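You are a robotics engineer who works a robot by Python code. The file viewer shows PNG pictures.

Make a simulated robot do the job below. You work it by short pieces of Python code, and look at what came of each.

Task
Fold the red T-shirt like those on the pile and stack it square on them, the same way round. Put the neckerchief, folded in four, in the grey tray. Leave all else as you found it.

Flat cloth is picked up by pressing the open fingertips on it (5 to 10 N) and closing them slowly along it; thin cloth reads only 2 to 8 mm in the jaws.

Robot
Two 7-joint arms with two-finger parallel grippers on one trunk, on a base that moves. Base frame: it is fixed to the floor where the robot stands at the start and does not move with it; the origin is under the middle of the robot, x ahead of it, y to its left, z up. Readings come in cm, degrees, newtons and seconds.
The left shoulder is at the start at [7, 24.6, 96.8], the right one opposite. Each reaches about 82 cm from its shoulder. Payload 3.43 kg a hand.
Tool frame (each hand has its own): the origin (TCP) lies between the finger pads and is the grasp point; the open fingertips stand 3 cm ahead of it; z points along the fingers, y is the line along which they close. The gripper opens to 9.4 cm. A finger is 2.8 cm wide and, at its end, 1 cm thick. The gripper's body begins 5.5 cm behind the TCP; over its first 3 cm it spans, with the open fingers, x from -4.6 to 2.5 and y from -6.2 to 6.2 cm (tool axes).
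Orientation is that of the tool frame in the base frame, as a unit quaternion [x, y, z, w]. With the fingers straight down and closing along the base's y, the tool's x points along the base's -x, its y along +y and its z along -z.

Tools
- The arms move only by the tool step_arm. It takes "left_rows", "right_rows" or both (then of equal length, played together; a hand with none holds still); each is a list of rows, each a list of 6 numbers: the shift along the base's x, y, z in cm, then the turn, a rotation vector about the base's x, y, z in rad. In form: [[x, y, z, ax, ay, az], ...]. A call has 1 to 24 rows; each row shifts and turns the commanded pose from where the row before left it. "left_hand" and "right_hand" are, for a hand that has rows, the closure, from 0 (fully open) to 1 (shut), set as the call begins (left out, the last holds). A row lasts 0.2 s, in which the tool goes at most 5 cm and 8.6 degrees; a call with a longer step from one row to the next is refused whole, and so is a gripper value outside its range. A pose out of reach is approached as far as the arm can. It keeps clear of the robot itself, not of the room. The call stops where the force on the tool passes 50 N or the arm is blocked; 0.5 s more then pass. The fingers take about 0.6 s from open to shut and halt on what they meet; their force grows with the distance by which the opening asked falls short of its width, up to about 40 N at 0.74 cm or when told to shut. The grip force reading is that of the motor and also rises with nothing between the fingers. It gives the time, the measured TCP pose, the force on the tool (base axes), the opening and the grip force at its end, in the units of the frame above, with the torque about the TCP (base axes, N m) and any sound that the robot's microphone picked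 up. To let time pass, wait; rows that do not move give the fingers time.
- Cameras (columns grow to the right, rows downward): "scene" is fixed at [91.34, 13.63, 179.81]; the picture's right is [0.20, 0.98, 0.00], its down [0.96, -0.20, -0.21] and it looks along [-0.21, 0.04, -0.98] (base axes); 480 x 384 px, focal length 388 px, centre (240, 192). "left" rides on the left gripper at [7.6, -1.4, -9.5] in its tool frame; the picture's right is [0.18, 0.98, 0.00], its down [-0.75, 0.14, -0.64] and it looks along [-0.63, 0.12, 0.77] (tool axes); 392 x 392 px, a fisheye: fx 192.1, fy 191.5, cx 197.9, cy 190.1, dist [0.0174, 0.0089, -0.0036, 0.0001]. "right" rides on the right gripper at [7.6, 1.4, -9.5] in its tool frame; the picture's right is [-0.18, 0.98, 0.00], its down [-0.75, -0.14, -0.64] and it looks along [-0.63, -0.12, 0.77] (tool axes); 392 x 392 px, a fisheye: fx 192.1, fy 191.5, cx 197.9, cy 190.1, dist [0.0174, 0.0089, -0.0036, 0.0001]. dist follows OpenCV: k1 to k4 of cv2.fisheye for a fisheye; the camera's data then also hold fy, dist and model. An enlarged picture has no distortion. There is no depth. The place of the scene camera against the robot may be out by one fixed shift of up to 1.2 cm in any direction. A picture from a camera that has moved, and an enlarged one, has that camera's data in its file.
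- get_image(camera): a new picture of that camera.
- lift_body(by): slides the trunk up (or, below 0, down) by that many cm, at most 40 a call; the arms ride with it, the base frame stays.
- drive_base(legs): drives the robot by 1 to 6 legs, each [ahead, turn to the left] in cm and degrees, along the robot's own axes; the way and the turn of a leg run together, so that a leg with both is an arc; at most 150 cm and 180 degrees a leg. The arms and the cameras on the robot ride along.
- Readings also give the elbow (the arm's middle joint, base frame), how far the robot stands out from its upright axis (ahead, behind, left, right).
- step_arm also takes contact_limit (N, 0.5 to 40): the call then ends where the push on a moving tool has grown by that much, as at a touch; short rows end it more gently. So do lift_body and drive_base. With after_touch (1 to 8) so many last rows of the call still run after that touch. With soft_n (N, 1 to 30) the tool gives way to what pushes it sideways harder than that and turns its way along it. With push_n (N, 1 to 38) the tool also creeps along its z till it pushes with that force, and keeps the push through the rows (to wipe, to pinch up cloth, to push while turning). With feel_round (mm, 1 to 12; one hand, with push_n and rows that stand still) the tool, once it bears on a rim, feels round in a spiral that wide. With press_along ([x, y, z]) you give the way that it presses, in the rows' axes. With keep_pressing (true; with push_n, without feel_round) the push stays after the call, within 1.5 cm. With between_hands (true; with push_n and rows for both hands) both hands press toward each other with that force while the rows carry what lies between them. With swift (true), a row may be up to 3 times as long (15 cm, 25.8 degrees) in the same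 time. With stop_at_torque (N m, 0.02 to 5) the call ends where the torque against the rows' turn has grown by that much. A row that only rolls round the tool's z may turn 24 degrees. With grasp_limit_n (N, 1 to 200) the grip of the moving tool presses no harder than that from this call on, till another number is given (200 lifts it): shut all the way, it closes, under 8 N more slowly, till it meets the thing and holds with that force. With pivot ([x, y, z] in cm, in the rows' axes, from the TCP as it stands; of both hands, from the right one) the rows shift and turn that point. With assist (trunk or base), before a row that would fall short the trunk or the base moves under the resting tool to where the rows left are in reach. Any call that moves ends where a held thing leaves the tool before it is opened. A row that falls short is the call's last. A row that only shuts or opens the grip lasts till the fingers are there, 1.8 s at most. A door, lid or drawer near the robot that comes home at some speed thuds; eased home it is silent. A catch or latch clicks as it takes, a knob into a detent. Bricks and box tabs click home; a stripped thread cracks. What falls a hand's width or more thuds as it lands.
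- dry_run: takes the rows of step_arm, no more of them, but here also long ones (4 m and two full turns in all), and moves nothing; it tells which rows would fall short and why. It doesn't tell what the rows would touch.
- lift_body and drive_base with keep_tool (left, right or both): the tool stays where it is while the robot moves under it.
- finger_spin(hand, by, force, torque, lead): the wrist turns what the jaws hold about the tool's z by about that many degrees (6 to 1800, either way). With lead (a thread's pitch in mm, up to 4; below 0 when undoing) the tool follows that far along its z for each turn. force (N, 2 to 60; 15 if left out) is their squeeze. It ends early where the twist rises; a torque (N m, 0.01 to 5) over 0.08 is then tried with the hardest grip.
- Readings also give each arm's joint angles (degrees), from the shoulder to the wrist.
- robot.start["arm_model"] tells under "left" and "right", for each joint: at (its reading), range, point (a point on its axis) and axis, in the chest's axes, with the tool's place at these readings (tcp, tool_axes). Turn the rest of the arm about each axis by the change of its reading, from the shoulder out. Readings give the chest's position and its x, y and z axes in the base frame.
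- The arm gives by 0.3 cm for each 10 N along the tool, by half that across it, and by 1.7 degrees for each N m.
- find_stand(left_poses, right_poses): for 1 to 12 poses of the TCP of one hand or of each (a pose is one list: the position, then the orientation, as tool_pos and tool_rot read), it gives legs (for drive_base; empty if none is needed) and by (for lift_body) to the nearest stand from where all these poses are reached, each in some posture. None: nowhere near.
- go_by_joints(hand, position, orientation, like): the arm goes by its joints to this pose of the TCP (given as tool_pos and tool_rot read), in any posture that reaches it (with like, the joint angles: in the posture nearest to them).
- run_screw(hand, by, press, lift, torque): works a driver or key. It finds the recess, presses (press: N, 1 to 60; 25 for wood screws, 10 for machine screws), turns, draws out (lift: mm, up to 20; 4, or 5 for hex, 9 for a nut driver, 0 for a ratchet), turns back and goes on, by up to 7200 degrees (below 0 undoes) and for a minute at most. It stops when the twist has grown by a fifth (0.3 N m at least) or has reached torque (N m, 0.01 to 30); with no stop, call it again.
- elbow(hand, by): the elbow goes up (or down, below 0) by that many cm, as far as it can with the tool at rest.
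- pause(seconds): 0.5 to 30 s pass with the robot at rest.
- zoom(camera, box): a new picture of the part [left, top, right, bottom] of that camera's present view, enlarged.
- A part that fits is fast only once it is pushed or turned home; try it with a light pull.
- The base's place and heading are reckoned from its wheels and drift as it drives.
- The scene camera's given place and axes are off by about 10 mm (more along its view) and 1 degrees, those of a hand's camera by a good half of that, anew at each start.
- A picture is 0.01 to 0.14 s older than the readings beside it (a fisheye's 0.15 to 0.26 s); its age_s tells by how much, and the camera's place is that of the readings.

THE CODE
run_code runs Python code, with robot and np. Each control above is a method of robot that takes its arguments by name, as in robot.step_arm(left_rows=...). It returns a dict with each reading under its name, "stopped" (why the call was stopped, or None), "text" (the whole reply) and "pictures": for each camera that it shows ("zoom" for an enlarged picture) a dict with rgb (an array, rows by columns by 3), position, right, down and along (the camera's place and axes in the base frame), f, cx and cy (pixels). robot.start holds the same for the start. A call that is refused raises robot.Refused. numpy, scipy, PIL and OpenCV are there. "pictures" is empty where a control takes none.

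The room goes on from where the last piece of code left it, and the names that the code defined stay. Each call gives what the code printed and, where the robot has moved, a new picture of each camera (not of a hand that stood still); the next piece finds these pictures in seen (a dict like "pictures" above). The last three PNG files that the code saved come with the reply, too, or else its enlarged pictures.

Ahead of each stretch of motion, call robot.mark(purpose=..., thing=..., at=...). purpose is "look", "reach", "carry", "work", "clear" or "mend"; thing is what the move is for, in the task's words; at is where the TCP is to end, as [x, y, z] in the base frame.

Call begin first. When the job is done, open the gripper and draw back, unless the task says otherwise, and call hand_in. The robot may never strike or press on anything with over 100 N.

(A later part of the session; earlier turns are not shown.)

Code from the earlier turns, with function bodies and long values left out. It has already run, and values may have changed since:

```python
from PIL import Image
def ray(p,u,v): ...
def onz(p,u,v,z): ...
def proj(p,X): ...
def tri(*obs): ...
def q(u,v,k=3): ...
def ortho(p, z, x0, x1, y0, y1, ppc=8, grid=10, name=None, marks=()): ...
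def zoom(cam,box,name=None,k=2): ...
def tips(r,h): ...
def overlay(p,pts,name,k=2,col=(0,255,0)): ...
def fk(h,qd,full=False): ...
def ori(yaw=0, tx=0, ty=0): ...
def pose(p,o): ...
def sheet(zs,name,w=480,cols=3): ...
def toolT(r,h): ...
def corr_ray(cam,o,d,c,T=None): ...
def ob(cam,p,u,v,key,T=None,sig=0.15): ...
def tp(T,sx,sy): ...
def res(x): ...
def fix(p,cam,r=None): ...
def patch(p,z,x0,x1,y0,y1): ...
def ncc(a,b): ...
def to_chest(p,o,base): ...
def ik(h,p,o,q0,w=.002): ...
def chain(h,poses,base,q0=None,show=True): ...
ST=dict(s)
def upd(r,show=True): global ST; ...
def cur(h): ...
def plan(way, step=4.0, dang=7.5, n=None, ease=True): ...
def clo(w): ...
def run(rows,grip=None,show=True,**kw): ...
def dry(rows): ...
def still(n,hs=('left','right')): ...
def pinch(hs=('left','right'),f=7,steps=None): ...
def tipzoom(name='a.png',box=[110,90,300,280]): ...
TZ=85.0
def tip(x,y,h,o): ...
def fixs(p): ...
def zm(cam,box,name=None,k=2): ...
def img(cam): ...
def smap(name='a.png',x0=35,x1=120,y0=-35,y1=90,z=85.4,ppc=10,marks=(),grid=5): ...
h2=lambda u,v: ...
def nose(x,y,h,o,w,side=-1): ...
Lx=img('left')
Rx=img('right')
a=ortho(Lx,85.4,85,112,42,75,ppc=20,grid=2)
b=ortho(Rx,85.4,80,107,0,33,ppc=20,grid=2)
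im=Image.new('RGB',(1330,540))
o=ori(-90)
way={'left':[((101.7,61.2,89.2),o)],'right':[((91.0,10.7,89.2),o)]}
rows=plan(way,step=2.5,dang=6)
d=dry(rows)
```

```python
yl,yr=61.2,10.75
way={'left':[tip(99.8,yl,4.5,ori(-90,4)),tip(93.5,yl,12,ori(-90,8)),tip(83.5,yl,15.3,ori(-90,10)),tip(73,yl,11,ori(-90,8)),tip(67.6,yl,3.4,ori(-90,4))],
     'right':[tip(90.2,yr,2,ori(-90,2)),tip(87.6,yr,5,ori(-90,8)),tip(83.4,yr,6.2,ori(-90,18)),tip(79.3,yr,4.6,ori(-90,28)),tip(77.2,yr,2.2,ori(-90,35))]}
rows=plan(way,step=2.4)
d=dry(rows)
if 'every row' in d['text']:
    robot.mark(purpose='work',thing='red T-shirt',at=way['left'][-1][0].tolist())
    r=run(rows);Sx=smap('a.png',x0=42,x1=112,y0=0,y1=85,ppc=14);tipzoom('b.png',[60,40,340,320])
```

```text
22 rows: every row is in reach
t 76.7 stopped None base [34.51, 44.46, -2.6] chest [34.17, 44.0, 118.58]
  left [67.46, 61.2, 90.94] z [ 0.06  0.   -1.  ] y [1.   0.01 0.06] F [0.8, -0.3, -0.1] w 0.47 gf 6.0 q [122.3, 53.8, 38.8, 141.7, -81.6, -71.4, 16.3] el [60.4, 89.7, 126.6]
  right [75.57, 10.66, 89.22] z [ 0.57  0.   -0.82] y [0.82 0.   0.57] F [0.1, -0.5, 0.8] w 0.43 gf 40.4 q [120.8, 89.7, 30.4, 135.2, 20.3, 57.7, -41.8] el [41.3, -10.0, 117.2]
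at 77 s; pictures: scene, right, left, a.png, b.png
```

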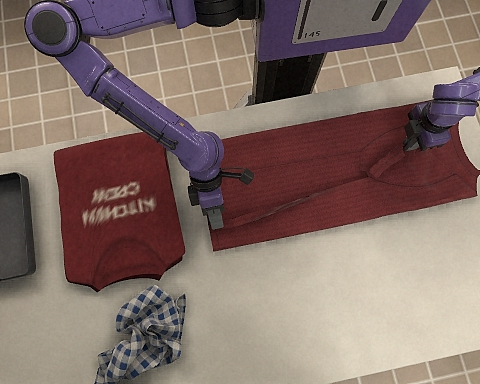

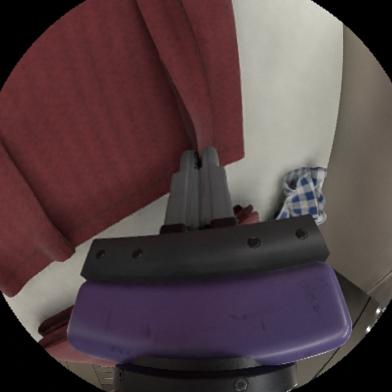

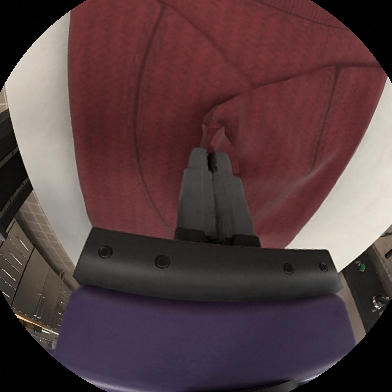

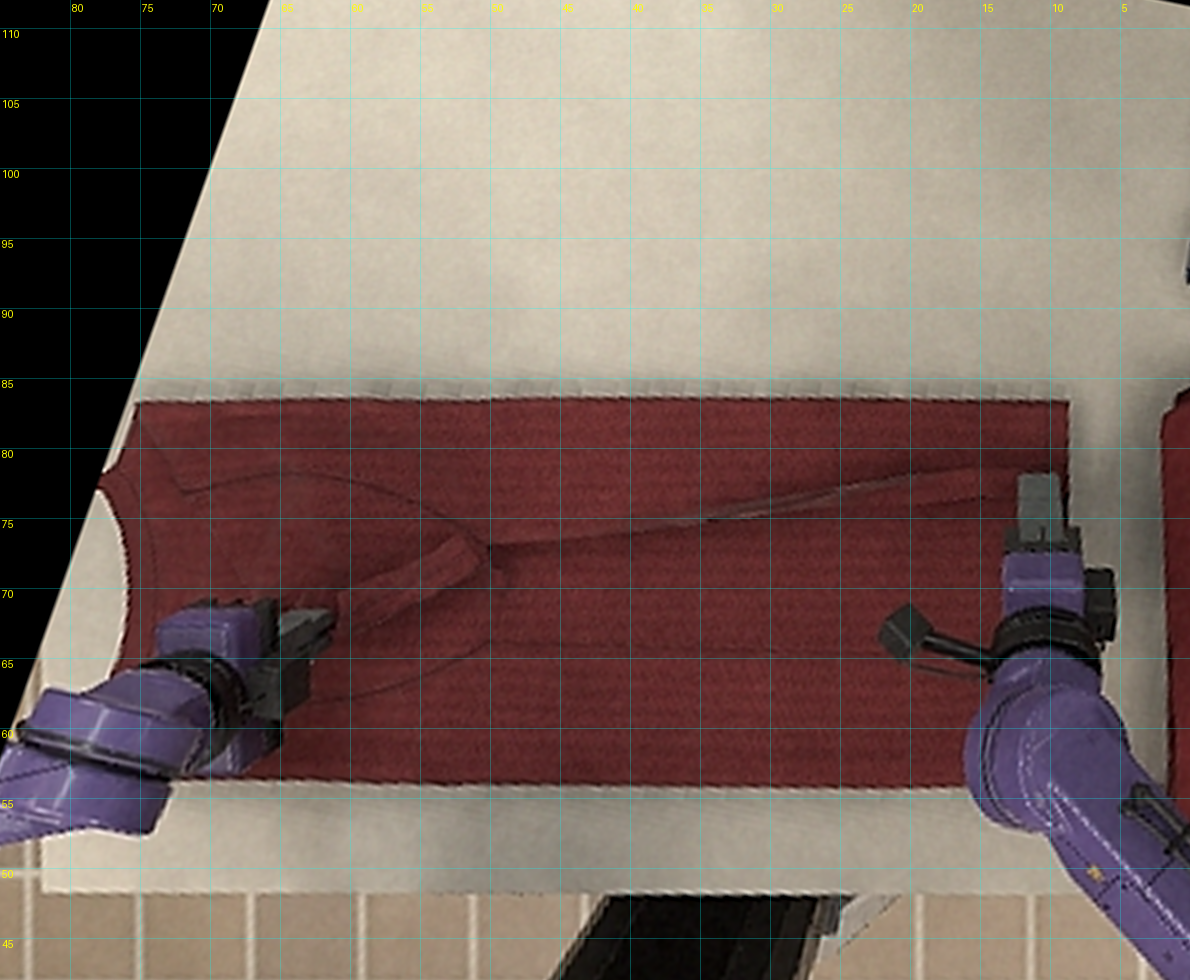

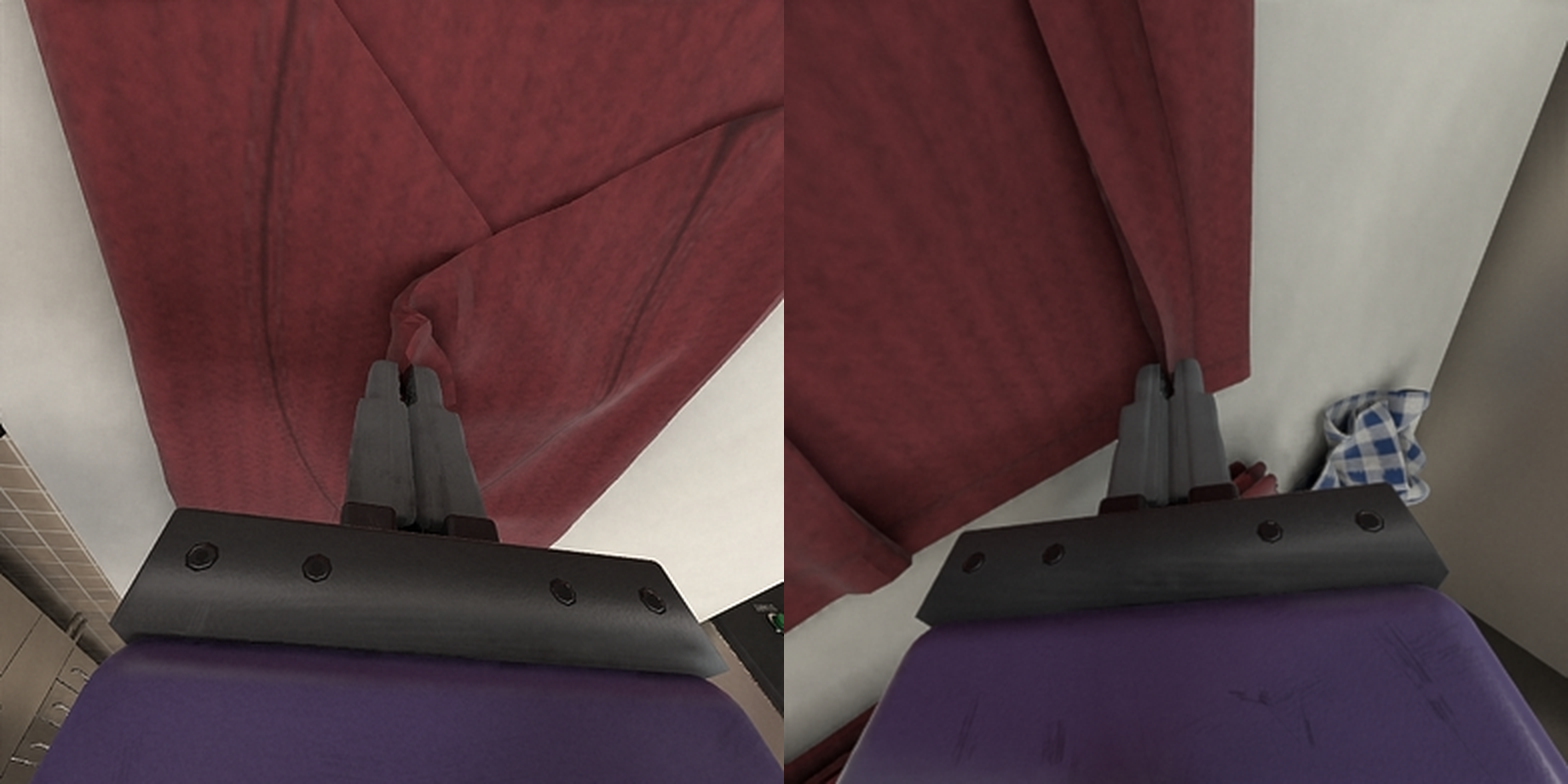

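```python
def low(x,y,h,o,w,side):
    M=o.as_matrix();return (np.array([x,y,TZ+h])-3*M[:,2]-side*(w/2+1)*M[:,1],o)
robot.mark(purpose='work',thing='red T-shirt',at=[57,60.5,93])
way={'left':[low(73.0,60.6,3.6,ori(-90,-4),6,1),low(74.0,60.4,2.3,ori(-90,-8),6,1)],
     'right':[low(81.3,yr,3.6,ori(-90,10),5,1),low(81.6,yr,1.7,ori(-90,-8),5,1)]}
rows=plan(way,step=2,dang=8);d=dry(rows)
r=run(still(2),grip=dict(left=6,right=5),show=False)
r=run(rows)
tipzoom('b.png',[60,40,340,320])
```

```text
7 rows: every row is in reach
t 80.1 stopped None base [34.51, 44.46, -2.6] chest [34.17, 44.0, 118.58]
  left [70.44, 60.38, 90.85] z [-0.14 -0.   -0.99] y [ 0.99 -0.   -0.14] F [-0.3, 0.1, 0.7] w 6.04 gf 0.0 q [118.5, 48.0, 43.3, 128.0, -60.4, -72.6, 0.4] el [62.7, 87.5, 126.7]
  right [78.58, 10.82, 90.17] z [-0.15 -0.   -0.99] y [ 0.99 -0.   -0.15] F [0.1, -0.6, 0.5] w 5.03 gf 0.1 q [117.4, 55.0, 39.9, 103.9, 82.5, 79.9, -78.4] el [56.0, -4.4, 124.9]
at 80 s; pictures: scene, right, left, b.png
```

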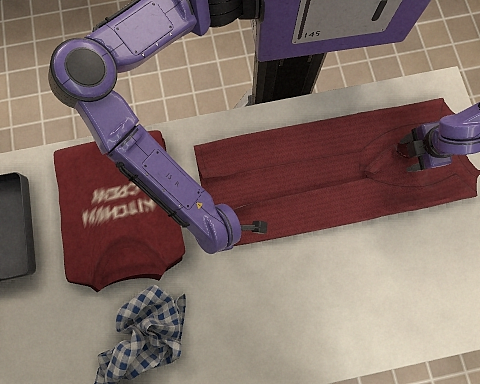

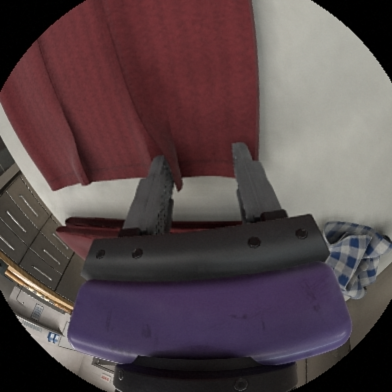

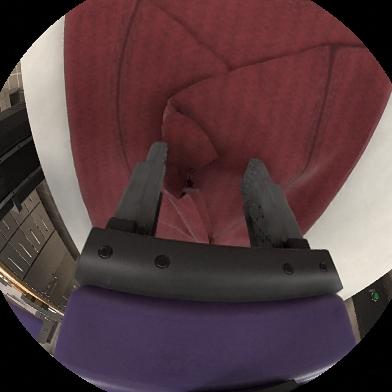

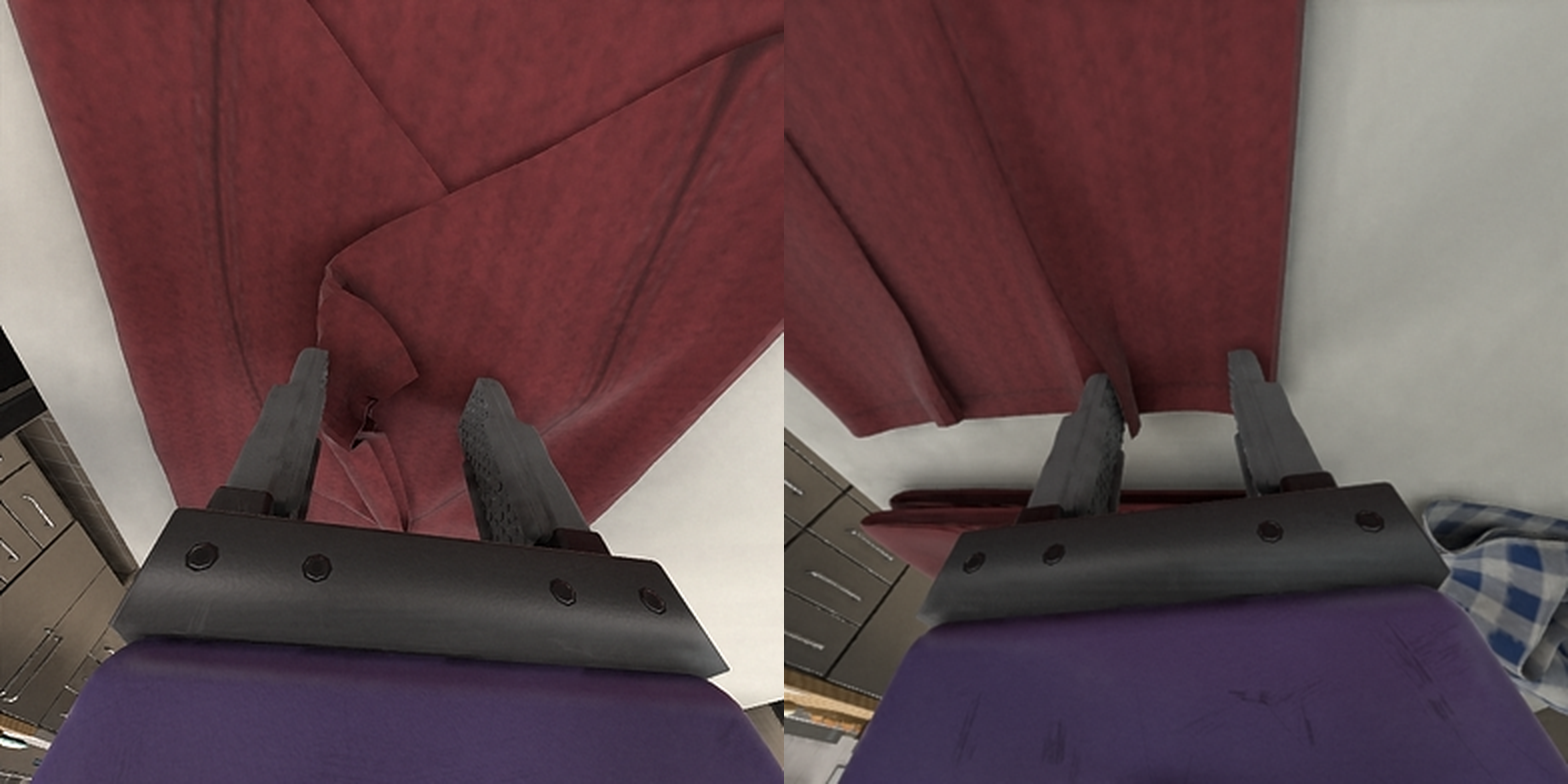

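```python
way={'left':[low(69,60.6,2.1,ori(-90,-14),6,1),low(63.5,60.8,2.0,ori(-90,-27),6,1),low(58.5,60.8,1.9,ori(-90,-37),6,1),low(57.5,60.8,7,ori(-90,-40),6,1)],
     'right':[low(78,yr,1.65,ori(-90,-10),5,1),low(74.5,yr,1.45,ori(-90,-12),5,1),low(71,yr,1.4,ori(-90,-12),5,1),low(70,yr+1,8,ori(-90,-10),5,1)]}
rows=plan(way,step=2,dang=8);d=dry(rows)
if 'every row' in d['text']:
    r=run(rows);Sx=smap('a.png',x0=42,x1=112,y0=0,y1=85,ppc=14);tipzoom('b.png',[60,40,340,320])
```

```text
12 rows: every row is in reach
t 83.0 stopped None base [34.51, 44.46, -2.6] chest [34.19, 44.02, 118.6]
  left [56.4, 60.91, 96.87] z [-0.64 -0.01 -0.77] y [ 0.77 -0.   -0.64] F [-3.0, -0.2, 0.7] w 6.04 gf 0.1 q [124.6, 52.8, 40.3, 138.2, -24.4, -88.4, -0.5] el [60.3, 89.3, 127.5]
  right [67.1, 11.74, 96.54] z [-0.17 -0.   -0.99] y [ 0.99  0.   -0.17] F [-0.1, -0.6, -0.1] w 5.03 gf 0.0 q [143.7, 77.2, 27.4, 131.2, 67.7, 100.0, -77.2] el [45.3, -9.2, 123.3]
at 83 s; pictures: scene, right, left, a.png, b.png
```

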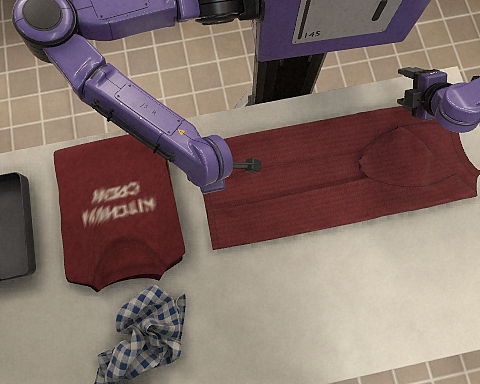

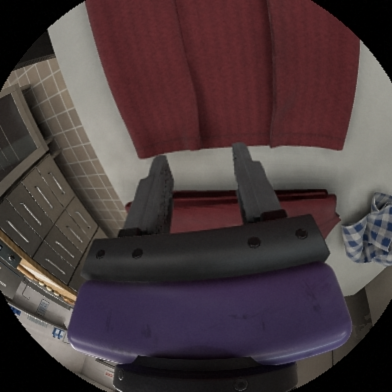

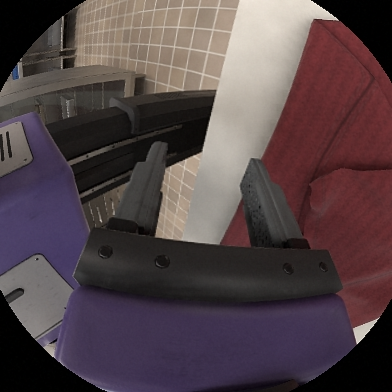

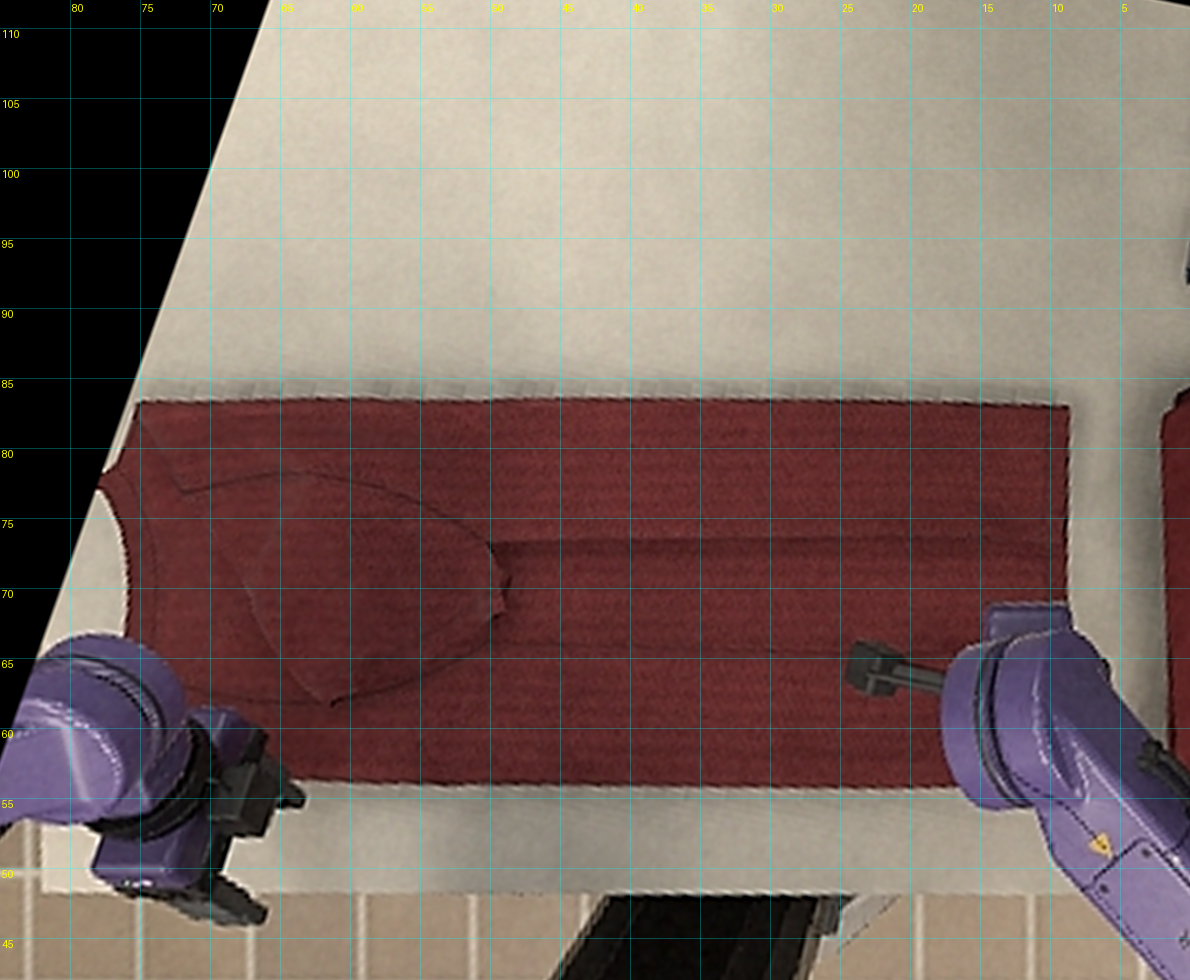

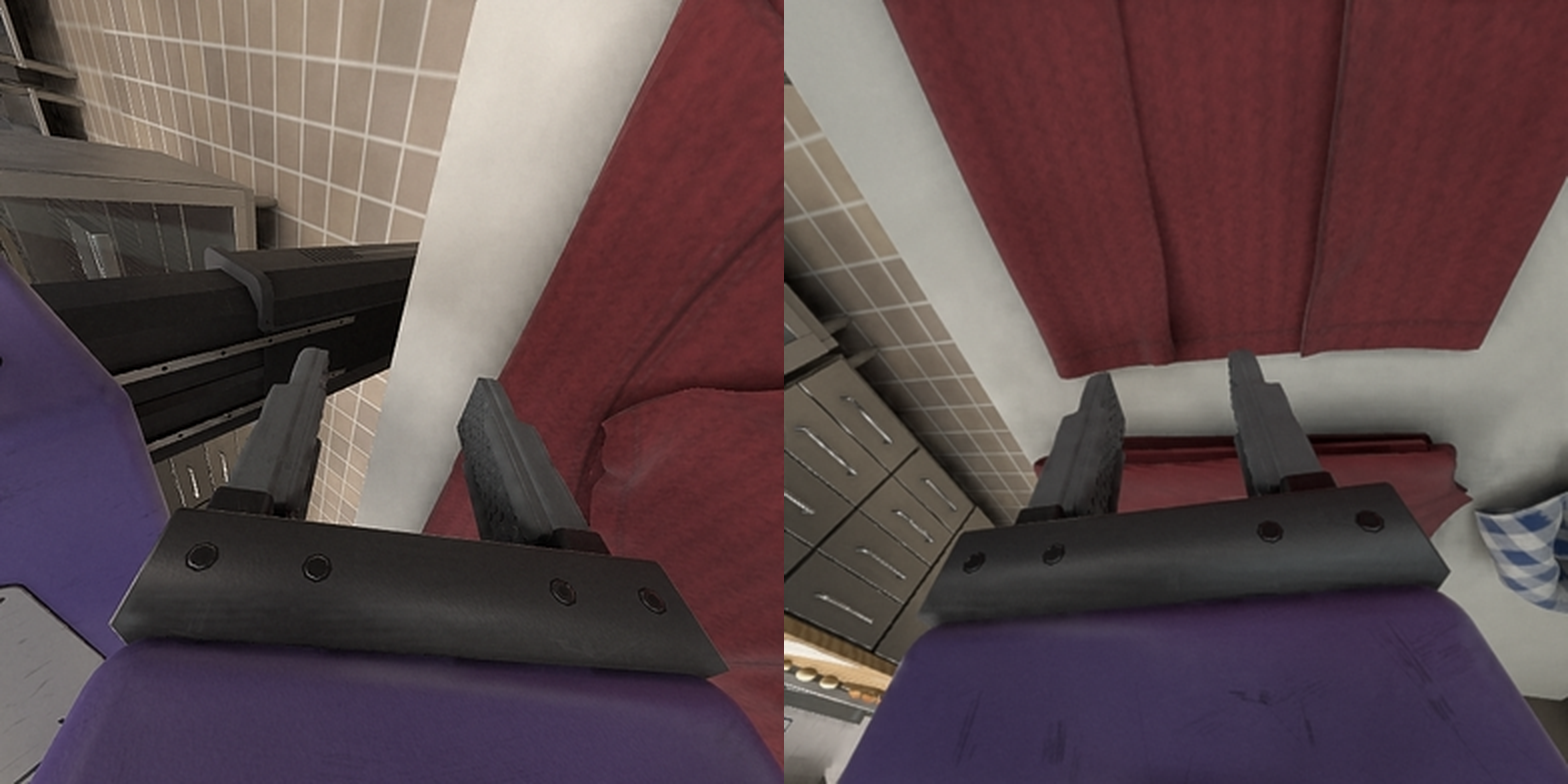

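```python
def segd(a,b,c,d):
    t=np.linspace(0,1,25);A=a+np.outer(t,b-a);B=c+np.outer(t,d-c);return np.linalg.norm(A[:,None]-B[None],axis=2).min()
def both(seq,base,ql=None,qr=None):
    ql=ST['left_joint angles'] if ql is None else ql;qr=ST['right_joint angles'] if qr is None else qr
    for (pl,ol),(pr,orr) in seq:
        ql=chain('left',[(pl,ol)],base,ql)[0];qr=chain('right',[(pr,orr)],base,qr)[0]
        tl,_,a=fk('left',ql,True);tr,_,b=fk('right',qr,True)
        la=[(a[1],a[3]),(a[3],a[5]),(a[5],tl)];lb=[(b[1],b[3]),(b[3],b[5]),(b[5],tr)]
        print('   clearance',np.round([[segd(*u,*v) for v in lb] for u in la]).tolist())
    return ql,qr
o=ori(-180)
ql,qr=both([(((70,25,97),ori(-140)),((62,12,97),ori(-140))),(((79.3,11.3,88.3),o),((60.2,11.3,88.3),o)),(((79.3,40,116),o),((60.2,40,116),o))],(28.5,46.6,-45,118.6))
ql,qr=both([(((79.3,40,116),o),((60.2,40,116),o)),(((79.3,71,91),ori(-180,0,-10)),((60.2,71,91),ori(-180,0,-10))),(((79.3,71,88.6),o),((60.2,71,88.6),o))],(28.5,46.6,0,118.6),ql,qr)
```

```text
left [70 25 97] err 0.00 [121.  37.  51. 114. -52. -76.  -9.] d 39 elbow [ 77.  55. 130.]
right [62 12 97] err 0.00 [109.  15.  65.  92.  85.  83. -39.] d 48 elbow [ 32.   1. 127.]
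   clearance [[49.0, 46.0, 46.0], [46.0, 15.0, 15.0], [46.0, 15.0, 15.0]]
left [79. 11. 88.] err 0.00 [ 93.  16.  63.  61. -51. -81. -70.] d 57 elbow [ 75.  43. 119.]
right [60. 11. 88.] err 0.00 [99. 17. 62. 93. 76. 76.  6.] d 47 elbow [ 32.   0. 121.]
   clearance [[49.0, 36.0, 36.0], [51.0, 19.0, 19.0], [51.0, 19.0, 19.0]]
left [ 79.  40. 116.] err 0.00 [ 139.   73.   65.  117.  -21. -130.  -45.] d 38 elbow [ 76.  72. 126.]
right [ 60.  40. 116.] err 0.00 [126. -12.  92.  86.  92. 105.  20.] d 50 elbow [ 38.  15. 135.]
   clearance [[47.0, 27.0, 21.0], [48.0, 19.0, 19.0], [48.0, 19.0, 19.0]]
left [ 79.  40. 116.] err 0.00 [ 115.    0.   84.   63.  -25. -118.  -77.] d 56 elbow [ 62.  68. 130.]
right [ 60.  40. 116.] err 0.00 [128.  37.  86. 124.  91. 109.  51.] d 35 elbow [ 55.   7. 134.]
   clearance [[49.0, 29.0, 28.0], [41.0, 16.0, 16.0], [41.0, 19.0, 19.0]]
left [79. 71. 91.] err 0.00 [  90.   58.   76.  100.  -61.  -82. -116.] d 45 elbow [ 53.  94. 118.]
right [60. 71. 91.] err 3.44 [ 71. -23.  90.  71.  32. 116.  55.] d 54 elbow [ 60.  36. 110.]
   clearance [[43.0, 22.0, 22.0], [43.0, 16.0, 16.0], [43.0, 20.0, 19.0]]
left [79. 71. 89.] err 0.00 [  90.   52.   72.   99.  -68.  -86. -108.] d 45 elbow [ 56.  92. 118.]
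right [60. 71. 89.] err 1.06 [ 66. -23.  90.  69.  31. 108.  58.] d 55 elbow [ 59.  36. 108.]
   clearance [[43.0, 22.0, 22.0], [41.0, 14.0, 14.0], [41.0, 19.0, 19.0]]
at 83 s; pictures: none, as the robot has not moved
```

```python
ql0,qr0=[115,10,80,70,-30,-110,-80],[110,10,80,100,80,105,45]
for base in [(28.5,46.6,12,118.6),(28.5,46.6,20,118.6),(23,52,5,118.6),(23,52,12,118.6),(30,50,10,118.6)]:
    print(base);both([(((79.3,71,91),ori(-180,0,-10)),((60.2,71,91),ori(-180,0,-10))),(((79.3,71,88.6),o),((60.2,71,88.6),o))],base,ql0,qr0)
```

```text
(28.5, 46.6, 12, 118.6)
left [79. 71. 91.] err 0.00 [  89.   36.   77.   86.  -57.  -84. -121.] d 50 elbow [ 52.  92. 118.]
right [60. 71. 91.] err 0.00 [ 93. -21.  71.  69.  72.  99.  70.] d 55 elbow [ 63.  42. 119.]
   clearance [[44.0, 20.0, 20.0], [37.0, 11.0, 11.0], [37.0, 19.0, 19.0]]
left [79. 71. 89.] err 0.00 [  90.   31.   72.   84.  -63.  -86. -114.] d 50 elbow [ 53.  90. 118.]
right [60. 71. 89.] err 0.00 [ 89. -14.  73.  78.  67.  87.  79.] d 52 elbow [ 65.  39. 117.]
   clearance [[46.0, 22.0, 22.0], [36.0, 12.0, 12.0], [36.0, 19.0, 19.0]]
(28.5, 46.6, 20, 118.6)
left [79. 71. 91.] err 0.00 [  87.   22.   79.   74.  -55.  -86. -125.] d 53 elbow [ 50.  89. 117.]
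right [60. 71. 91.] err 0.00 [ 94. -10.  72.  79.  70.  98.  77.] d 52 elbow [ 67.  43. 119.]
   clearance [[47.0, 19.0, 19.0], [35.0, 9.0, 9.0], [35.0, 19.0, 19.0]]
left [79. 71. 89.] err 0.00 [  88.   17.   74.   73.  -61.  -87. -119.] d 54 elbow [ 51.  87. 117.]
right [60. 71. 89.] err 0.00 [89. -4. 73. 87. 64. 87. 85.] d 49 elbow [ 69.  40. 117.]
   clearance [[49.0, 21.0, 21.0], [34.0, 11.0, 11.0], [34.0, 18.0, 19.0]]
(23, 52, 5, 118.6)
left [79. 71. 91.] err 0.00 [  89.   33.   77.   78.  -56.  -83. -119.] d 52 elbow [ 52.  93. 118.]
right [60. 71. 91.] err 0.00 [ 94. -19.  70.  69.  72.  98.  60.] d 55 elbow [ 57.  42. 120.]
   clearance [[45.0, 21.0, 21.0], [40.0, 11.0, 11.0], [40.0, 19.0, 19.0]]
left [79. 71. 89.] err 0.00 [  90.   28.   72.   76.  -61.  -86. -113.] d 53 elbow [ 54.  90. 118.]
right [60. 71. 89.] err 0.00 [ 89. -11.  73.  77.  68.  87.  68.] d 52 elbow [ 59.  39. 117.]
   clearance [[47.0, 23.0, 23.0], [39.0, 12.0, 12.0], [39.0, 19.0, 19.0]]
(23, 52, 12, 118.6)
left [79. 71. 91.] err 0.00 [  88.   20.   78.   67.  -53.  -85. -123.] d 55 elbow [ 51.  90. 117.]
right [60. 71. 91.] err 0.00 [95. -9. 71. 78. 71. 98. 67.] d 52 elbow [ 61.  42. 120.]
   clearance [[48.0, 20.0, 20.0], [38.0, 10.0, 10.0], [38.0, 19.0, 19.0]]
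left [79. 71. 89.] err 0.00 [  88.   15.   73.   64.  -58.  -87. -118.] d 56 elbow [ 52.  88. 117.]
right [60. 71. 89.] err 0.00 [90. -2. 73. 85. 66. 86. 74.] d 50 elbow [ 62.  39. 118.]
   clearance [[49.0, 21.0, 21.0], [38.0, 11.0, 11.0], [38.0, 19.0, 19.0]]
(30, 50, 10, 118.6)
left [79. 71. 91.] err 0.00 [  90.   38.   76.   93.  -60.  -82. -114.] d 48 elbow [ 54.  95. 118.]
right [60. 71. 91.] err 0.00 [ 94. -17.  72.  80.  70.  98.  74.] d 52 elbow [ 66.  43. 120.]
   clearance [[45.0, 21.0, 21.0], [36.0, 13.0, 13.0], [36.0, 19.0, 19.0]]
left [79. 71. 89.] err 0.00 [  91.   32.   71.   91.  -65.  -85. -107.] d 48 elbow [ 56.  93. 118.]
right [60. 71. 89.] err 0.00 [ 89. -10.  73.  88.  64.  87.  83.] d 49 elbow [ 67.  40. 117.]
   clearance [[47.0, 23.0, 23.0], [35.0, 14.0, 14.0], [35.0, 19.0, 19.0]]
at 83 s; pictures: none, as the robot has not moved
```

```python
robot.mark(purpose='reach',thing='red T-shirt',at=[60.2,11.3,92])
r=upd(robot.drive_base(legs=[[-6.5,-40]],keep_tool='right'))
o=ori(-180)
way={'left':[((72,28,99),ori(-155,-10)),((79.3,11.6,93),o)],'right':[((61,11.6,96),ori(-145)),((60.2,11.6,93),o)]}
rows=plan(way,step=4.5,dang=8);d=dry(rows)
```

```text
t 89.9 stopped None base [28.48, 46.42, -42.6] chest [28.28, 46.5, 118.77]
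  left [56.15, 45.34, 96.8] z [-0.5   0.41 -0.76] y [ 0.59 -0.49 -0.64] F [-2.9, 1.0, 1.6] w 6.04 gf 0.0 q [123.5, 53.0, 40.8, 138.0, -24.9, -88.7, -0.2] el [77.5, 64.6, 127.4]
  right [67.27, 12.0, 96.5] z [-0.17 -0.   -0.99] y [ 0.99  0.   -0.17] F [0.2, -0.5, 0.1] w 5.03 gf 0.1 q [106.7, 0.5, 58.9, 68.2, 92.8, 94.4, -104.1] el [39.09, 6.2, 125.6]
13 rows: every row is in reach
at 90 s; pictures: scene, left
```

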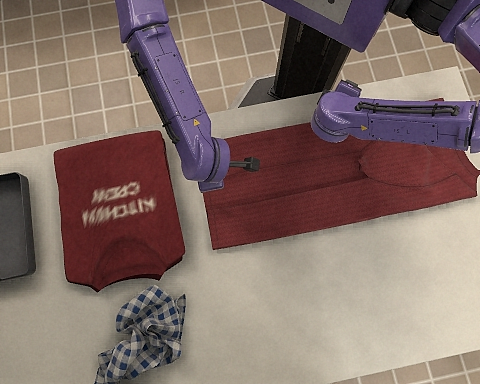

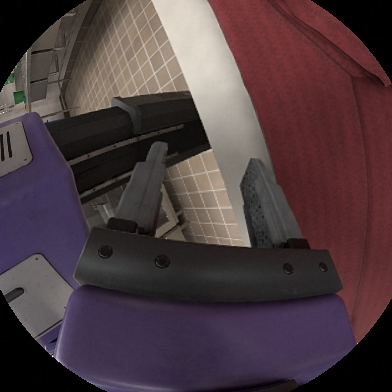

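```python
robot.mark(purpose='reach',thing='red T-shirt',at=[79.3,11.6,88.4])
r=run(rows,grip=dict(left=4.2,right=4.2))
Sx=img('scene');Lx=img('left');Rx=img('right')
a=ortho(Lx,85.8,66,92,0,26,ppc=20,grid=2);b=ortho(Rx,85.8,48,74,0,26,ppc=20,grid=2);c=ortho(Sx,85.8,48,92,0,26,ppc=12,grid=2)
im=Image.new('RGB',(1400,540));im.paste(a,(0,0));im.paste(b,(530,0));im.paste(c,(1060,0));im.save('a.png')
```

```text
t 93.0 stopped None base [28.48, 46.43, -42.6] chest [28.24, 46.5, 118.81]
  left [79.27, 11.63, 93.04] z [-0.01 -0.   -1.  ] y [ 0. -1.  0.] F [-0.1, 0.1, -0.2] w 4.25 gf 0.0 q [96.8, 13.6, 64.6, 60.8, -46.4, -86.6, -69.4] el [74.0, 43.6, 121.0]
  right [60.23, 11.57, 93.03] z [-0.01 -0.   -1.  ] y [-0.01 -1.    0.  ] F [-0.3, -0.2, 0.4] w 4.25 gf 0.1 q [107.5, 19.3, 59.4, 97.6, 83.3, 76.2, 6.8] el [32.0, -0.1, 125.8]
at 93 s; pictures: scene, right, left, a.png
```

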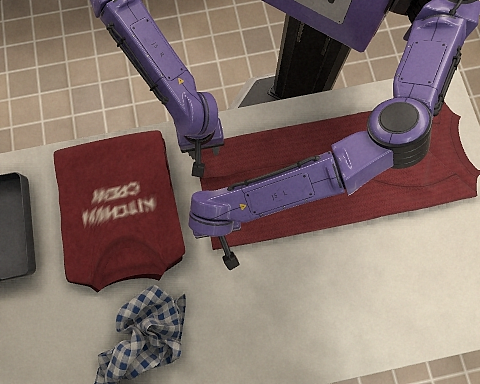

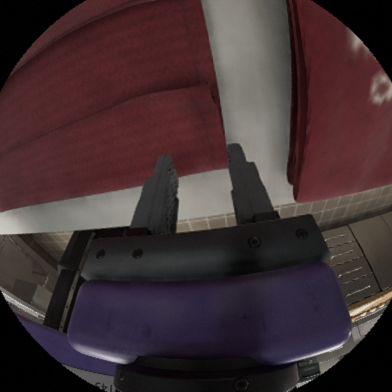

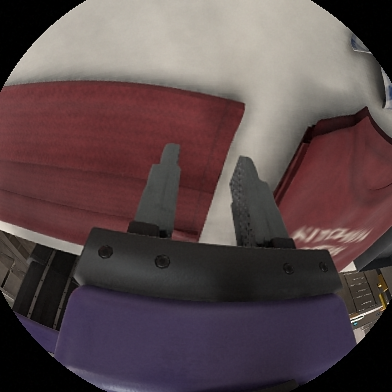

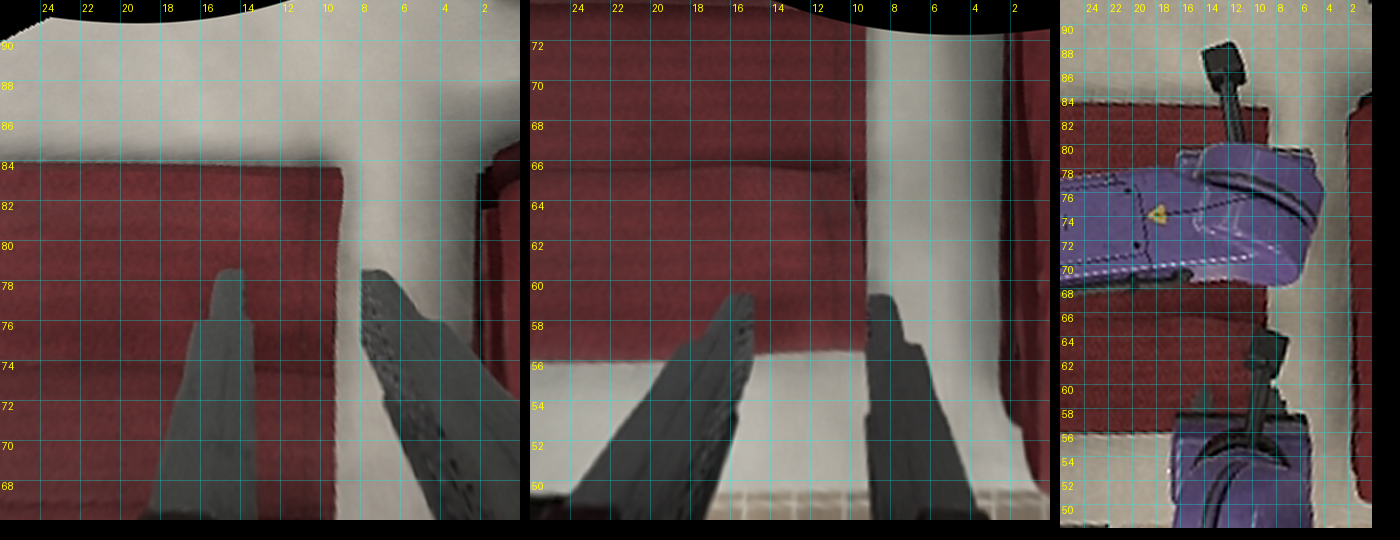

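```python
rows=plan({'left':[((79.5,12.1,89.3),o)],'right':[((60.6,12.15,89.3),o)]},step=1.5,ease=False)
for h in rows: rows[h]=np.r_[rows[h],[[0,0,-.35,0,0,0]]*2]
r=run(rows,show=False)
r=run(still(4),push_n=7)
robot.mark(purpose='work',thing='red T-shirt',at=[79.5,12.1,88.3])
r=run(still(3),grip=dict(left=0,right=0),push_n=7)
tipzoom('a.png')
```

```text
t 95.6 stopped None base [28.48, 46.43, -42.6] chest [28.14, 46.54, 118.83]
  left [79.5, 12.03, 88.47] z [ 0.01  0.   -1.  ] y [ 0. -1.  0.] F [0.3, 0.3, 5.2] w 4.25 gf 0.3 q [91.8, 12.8, 64.0, 58.6, -51.3, -82.1, -71.2] el [73.9, 43.2, 118.49]
  right [60.51, 12.14, 88.37] z [ 0.01  0.   -1.  ] y [ 0. -1.  0.] F [-0.1, -1.3, 7.0] w 4.25 gf 0.1 q [102.5, 16.7, 57.0, 95.1, 81.3, 70.4, 9.8] el [33.5, 0.2, 123.4]
t 101.4 stopped None base [28.48, 46.43, -42.6] chest [28.13, 46.59, 118.82]
  left [79.44, 12.1, 88.48] z [ 0.01 -0.   -1.  ] y [ 0.01 -1.    0.  ] F [0.5, -0.7, 7.5] w 0.86 gf 17.9 q [92.1, 13.0, 63.7, 59.0, -51.1, -81.6, -71.1] el [73.9, 43.3, 118.5]
  right [60.48, 12.22, 88.35] z [ 0.01 -0.   -1.  ] y [ 0.01 -1.    0.  ] F [0.1, -0.4, 6.6] w 0.55 gf 8.5 q [102.6, 16.5, 56.9, 95.0, 81.1, 70.6, 10.0] el [33.5, 0.3, 123.4]
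at 103 s; pictures: scene, right, left, a.png
```

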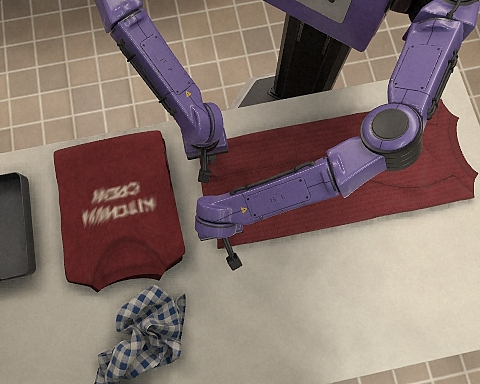

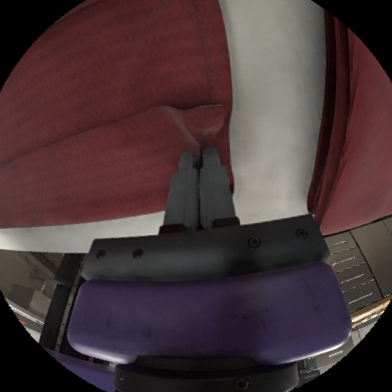

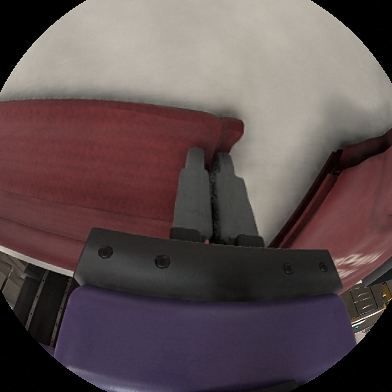

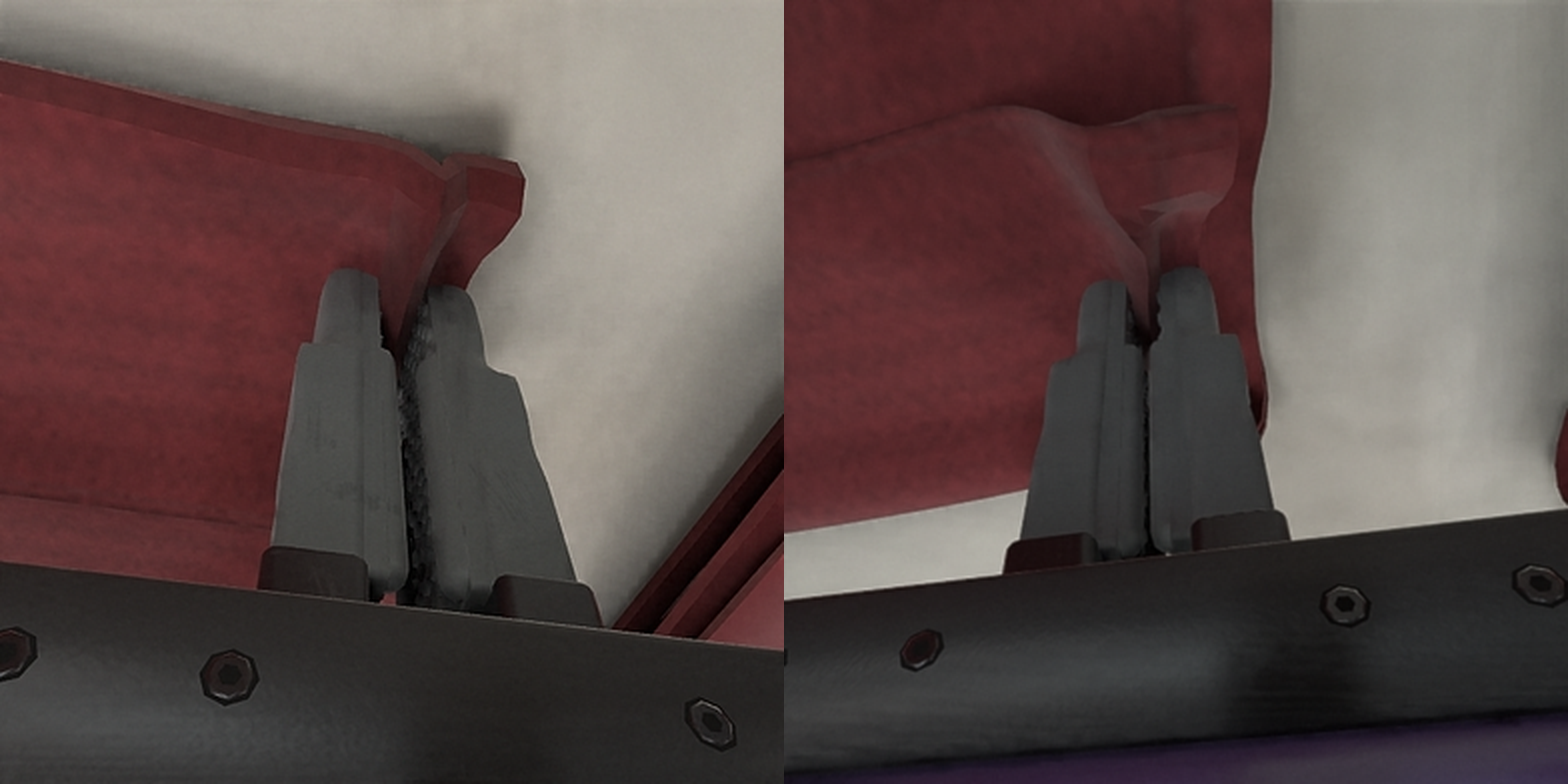

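```python
zm('right',[170,90,260,210],'a.png');zm('scene',[180,125,260,205],'b.png');zm('left',[160,170,270,260],'c.png')
```

```text
at 104 s; pictures: a.png, b.png, c.png
```

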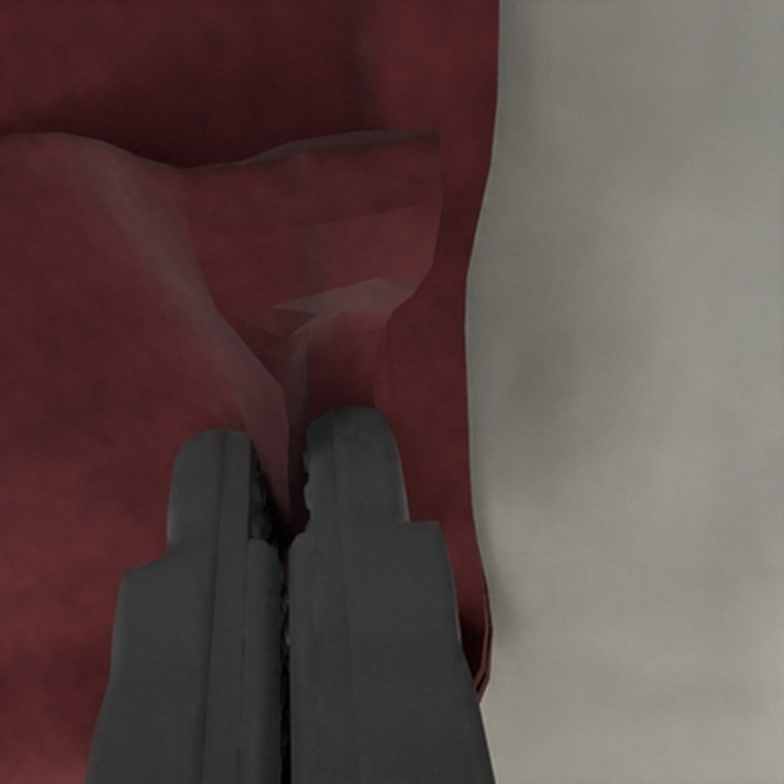

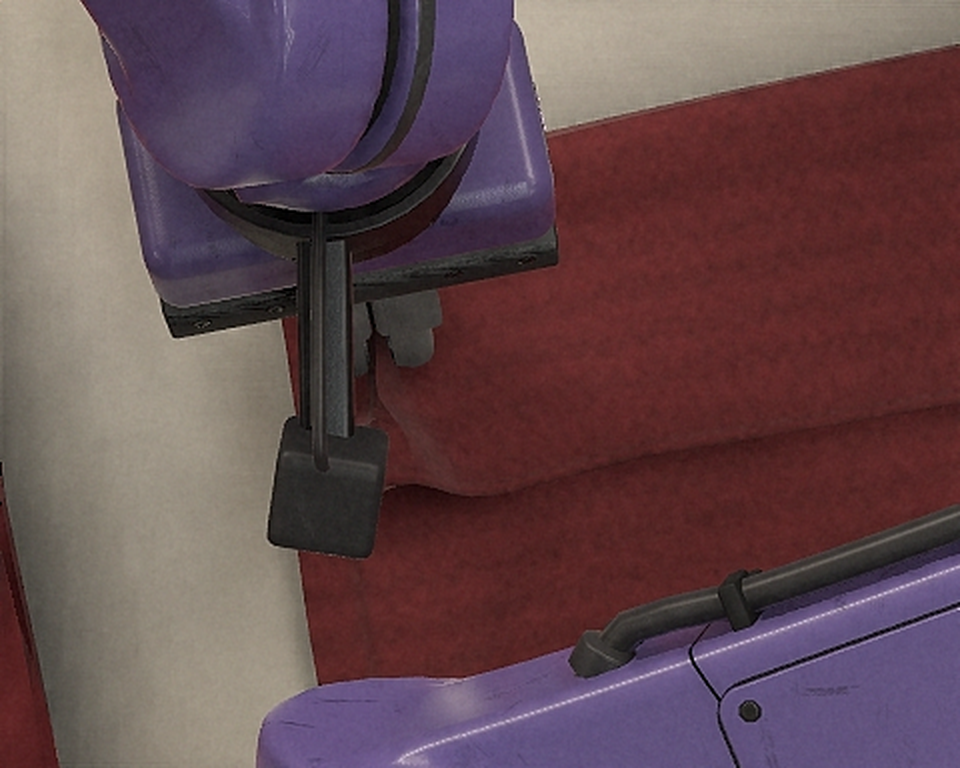

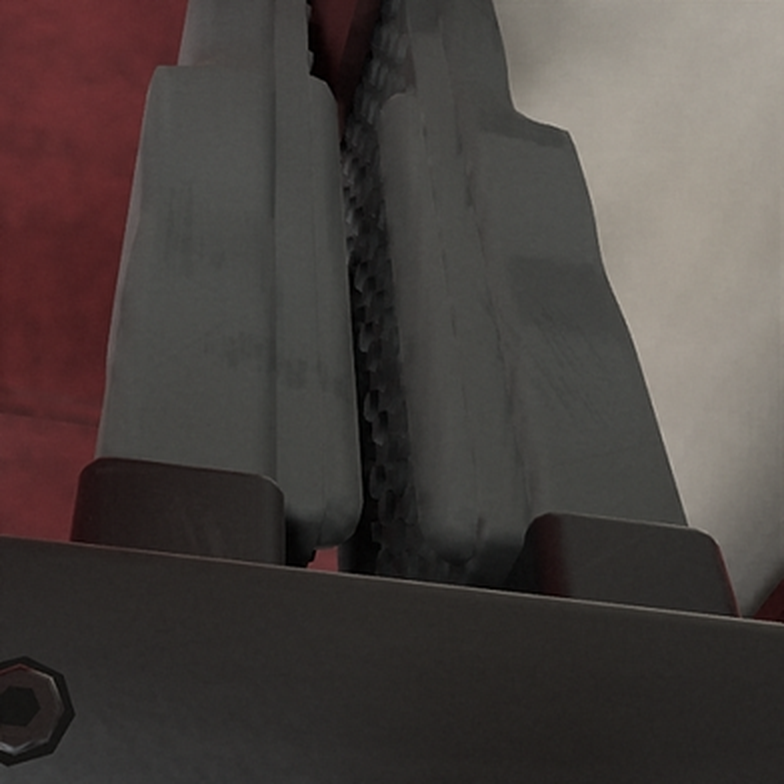

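```python
robot.mark(purpose='work',thing='red T-shirt',at=[79.5,11.5,93.4])
pl,pr=cur('left')[0],cur('right')[0]
rows=plan({'left':[(pl+[0,-.3,5],o)],'right':[(pr+[0,-.3,5],o)]},step=1.3)
r=run(rows);tipzoom('a.png',[60,40,340,320]);zm('scene',[170,110,330,270],'b.png')
```

```text
t 105.4 stopped None base [28.48, 46.43, -42.6] chest [28.24, 46.47, 118.81]
  left [79.5, 11.77, 93.12] z [-0.  0. -1.] y [-0.01 -1.   -0.  ] F [0.2, -0.4, -1.1] w 0.86 gf 17.3 q [97.2, 13.6, 64.1, 60.7, -46.0, -86.7, -69.9] el [74.1, 43.6, 121.1]
  right [60.58, 11.8, 93.0] z [-0.    0.01 -1.  ] y [-0.   -1.   -0.01] F [-0.3, -0.4, -0.4] w 0.55 gf 7.7 q [107.5, 18.6, 59.3, 96.8, 84.5, 75.6, 6.4] el [32.3, 0.1, 125.9]
at 108 s; pictures: scene, right, left, a.png, b.png
```

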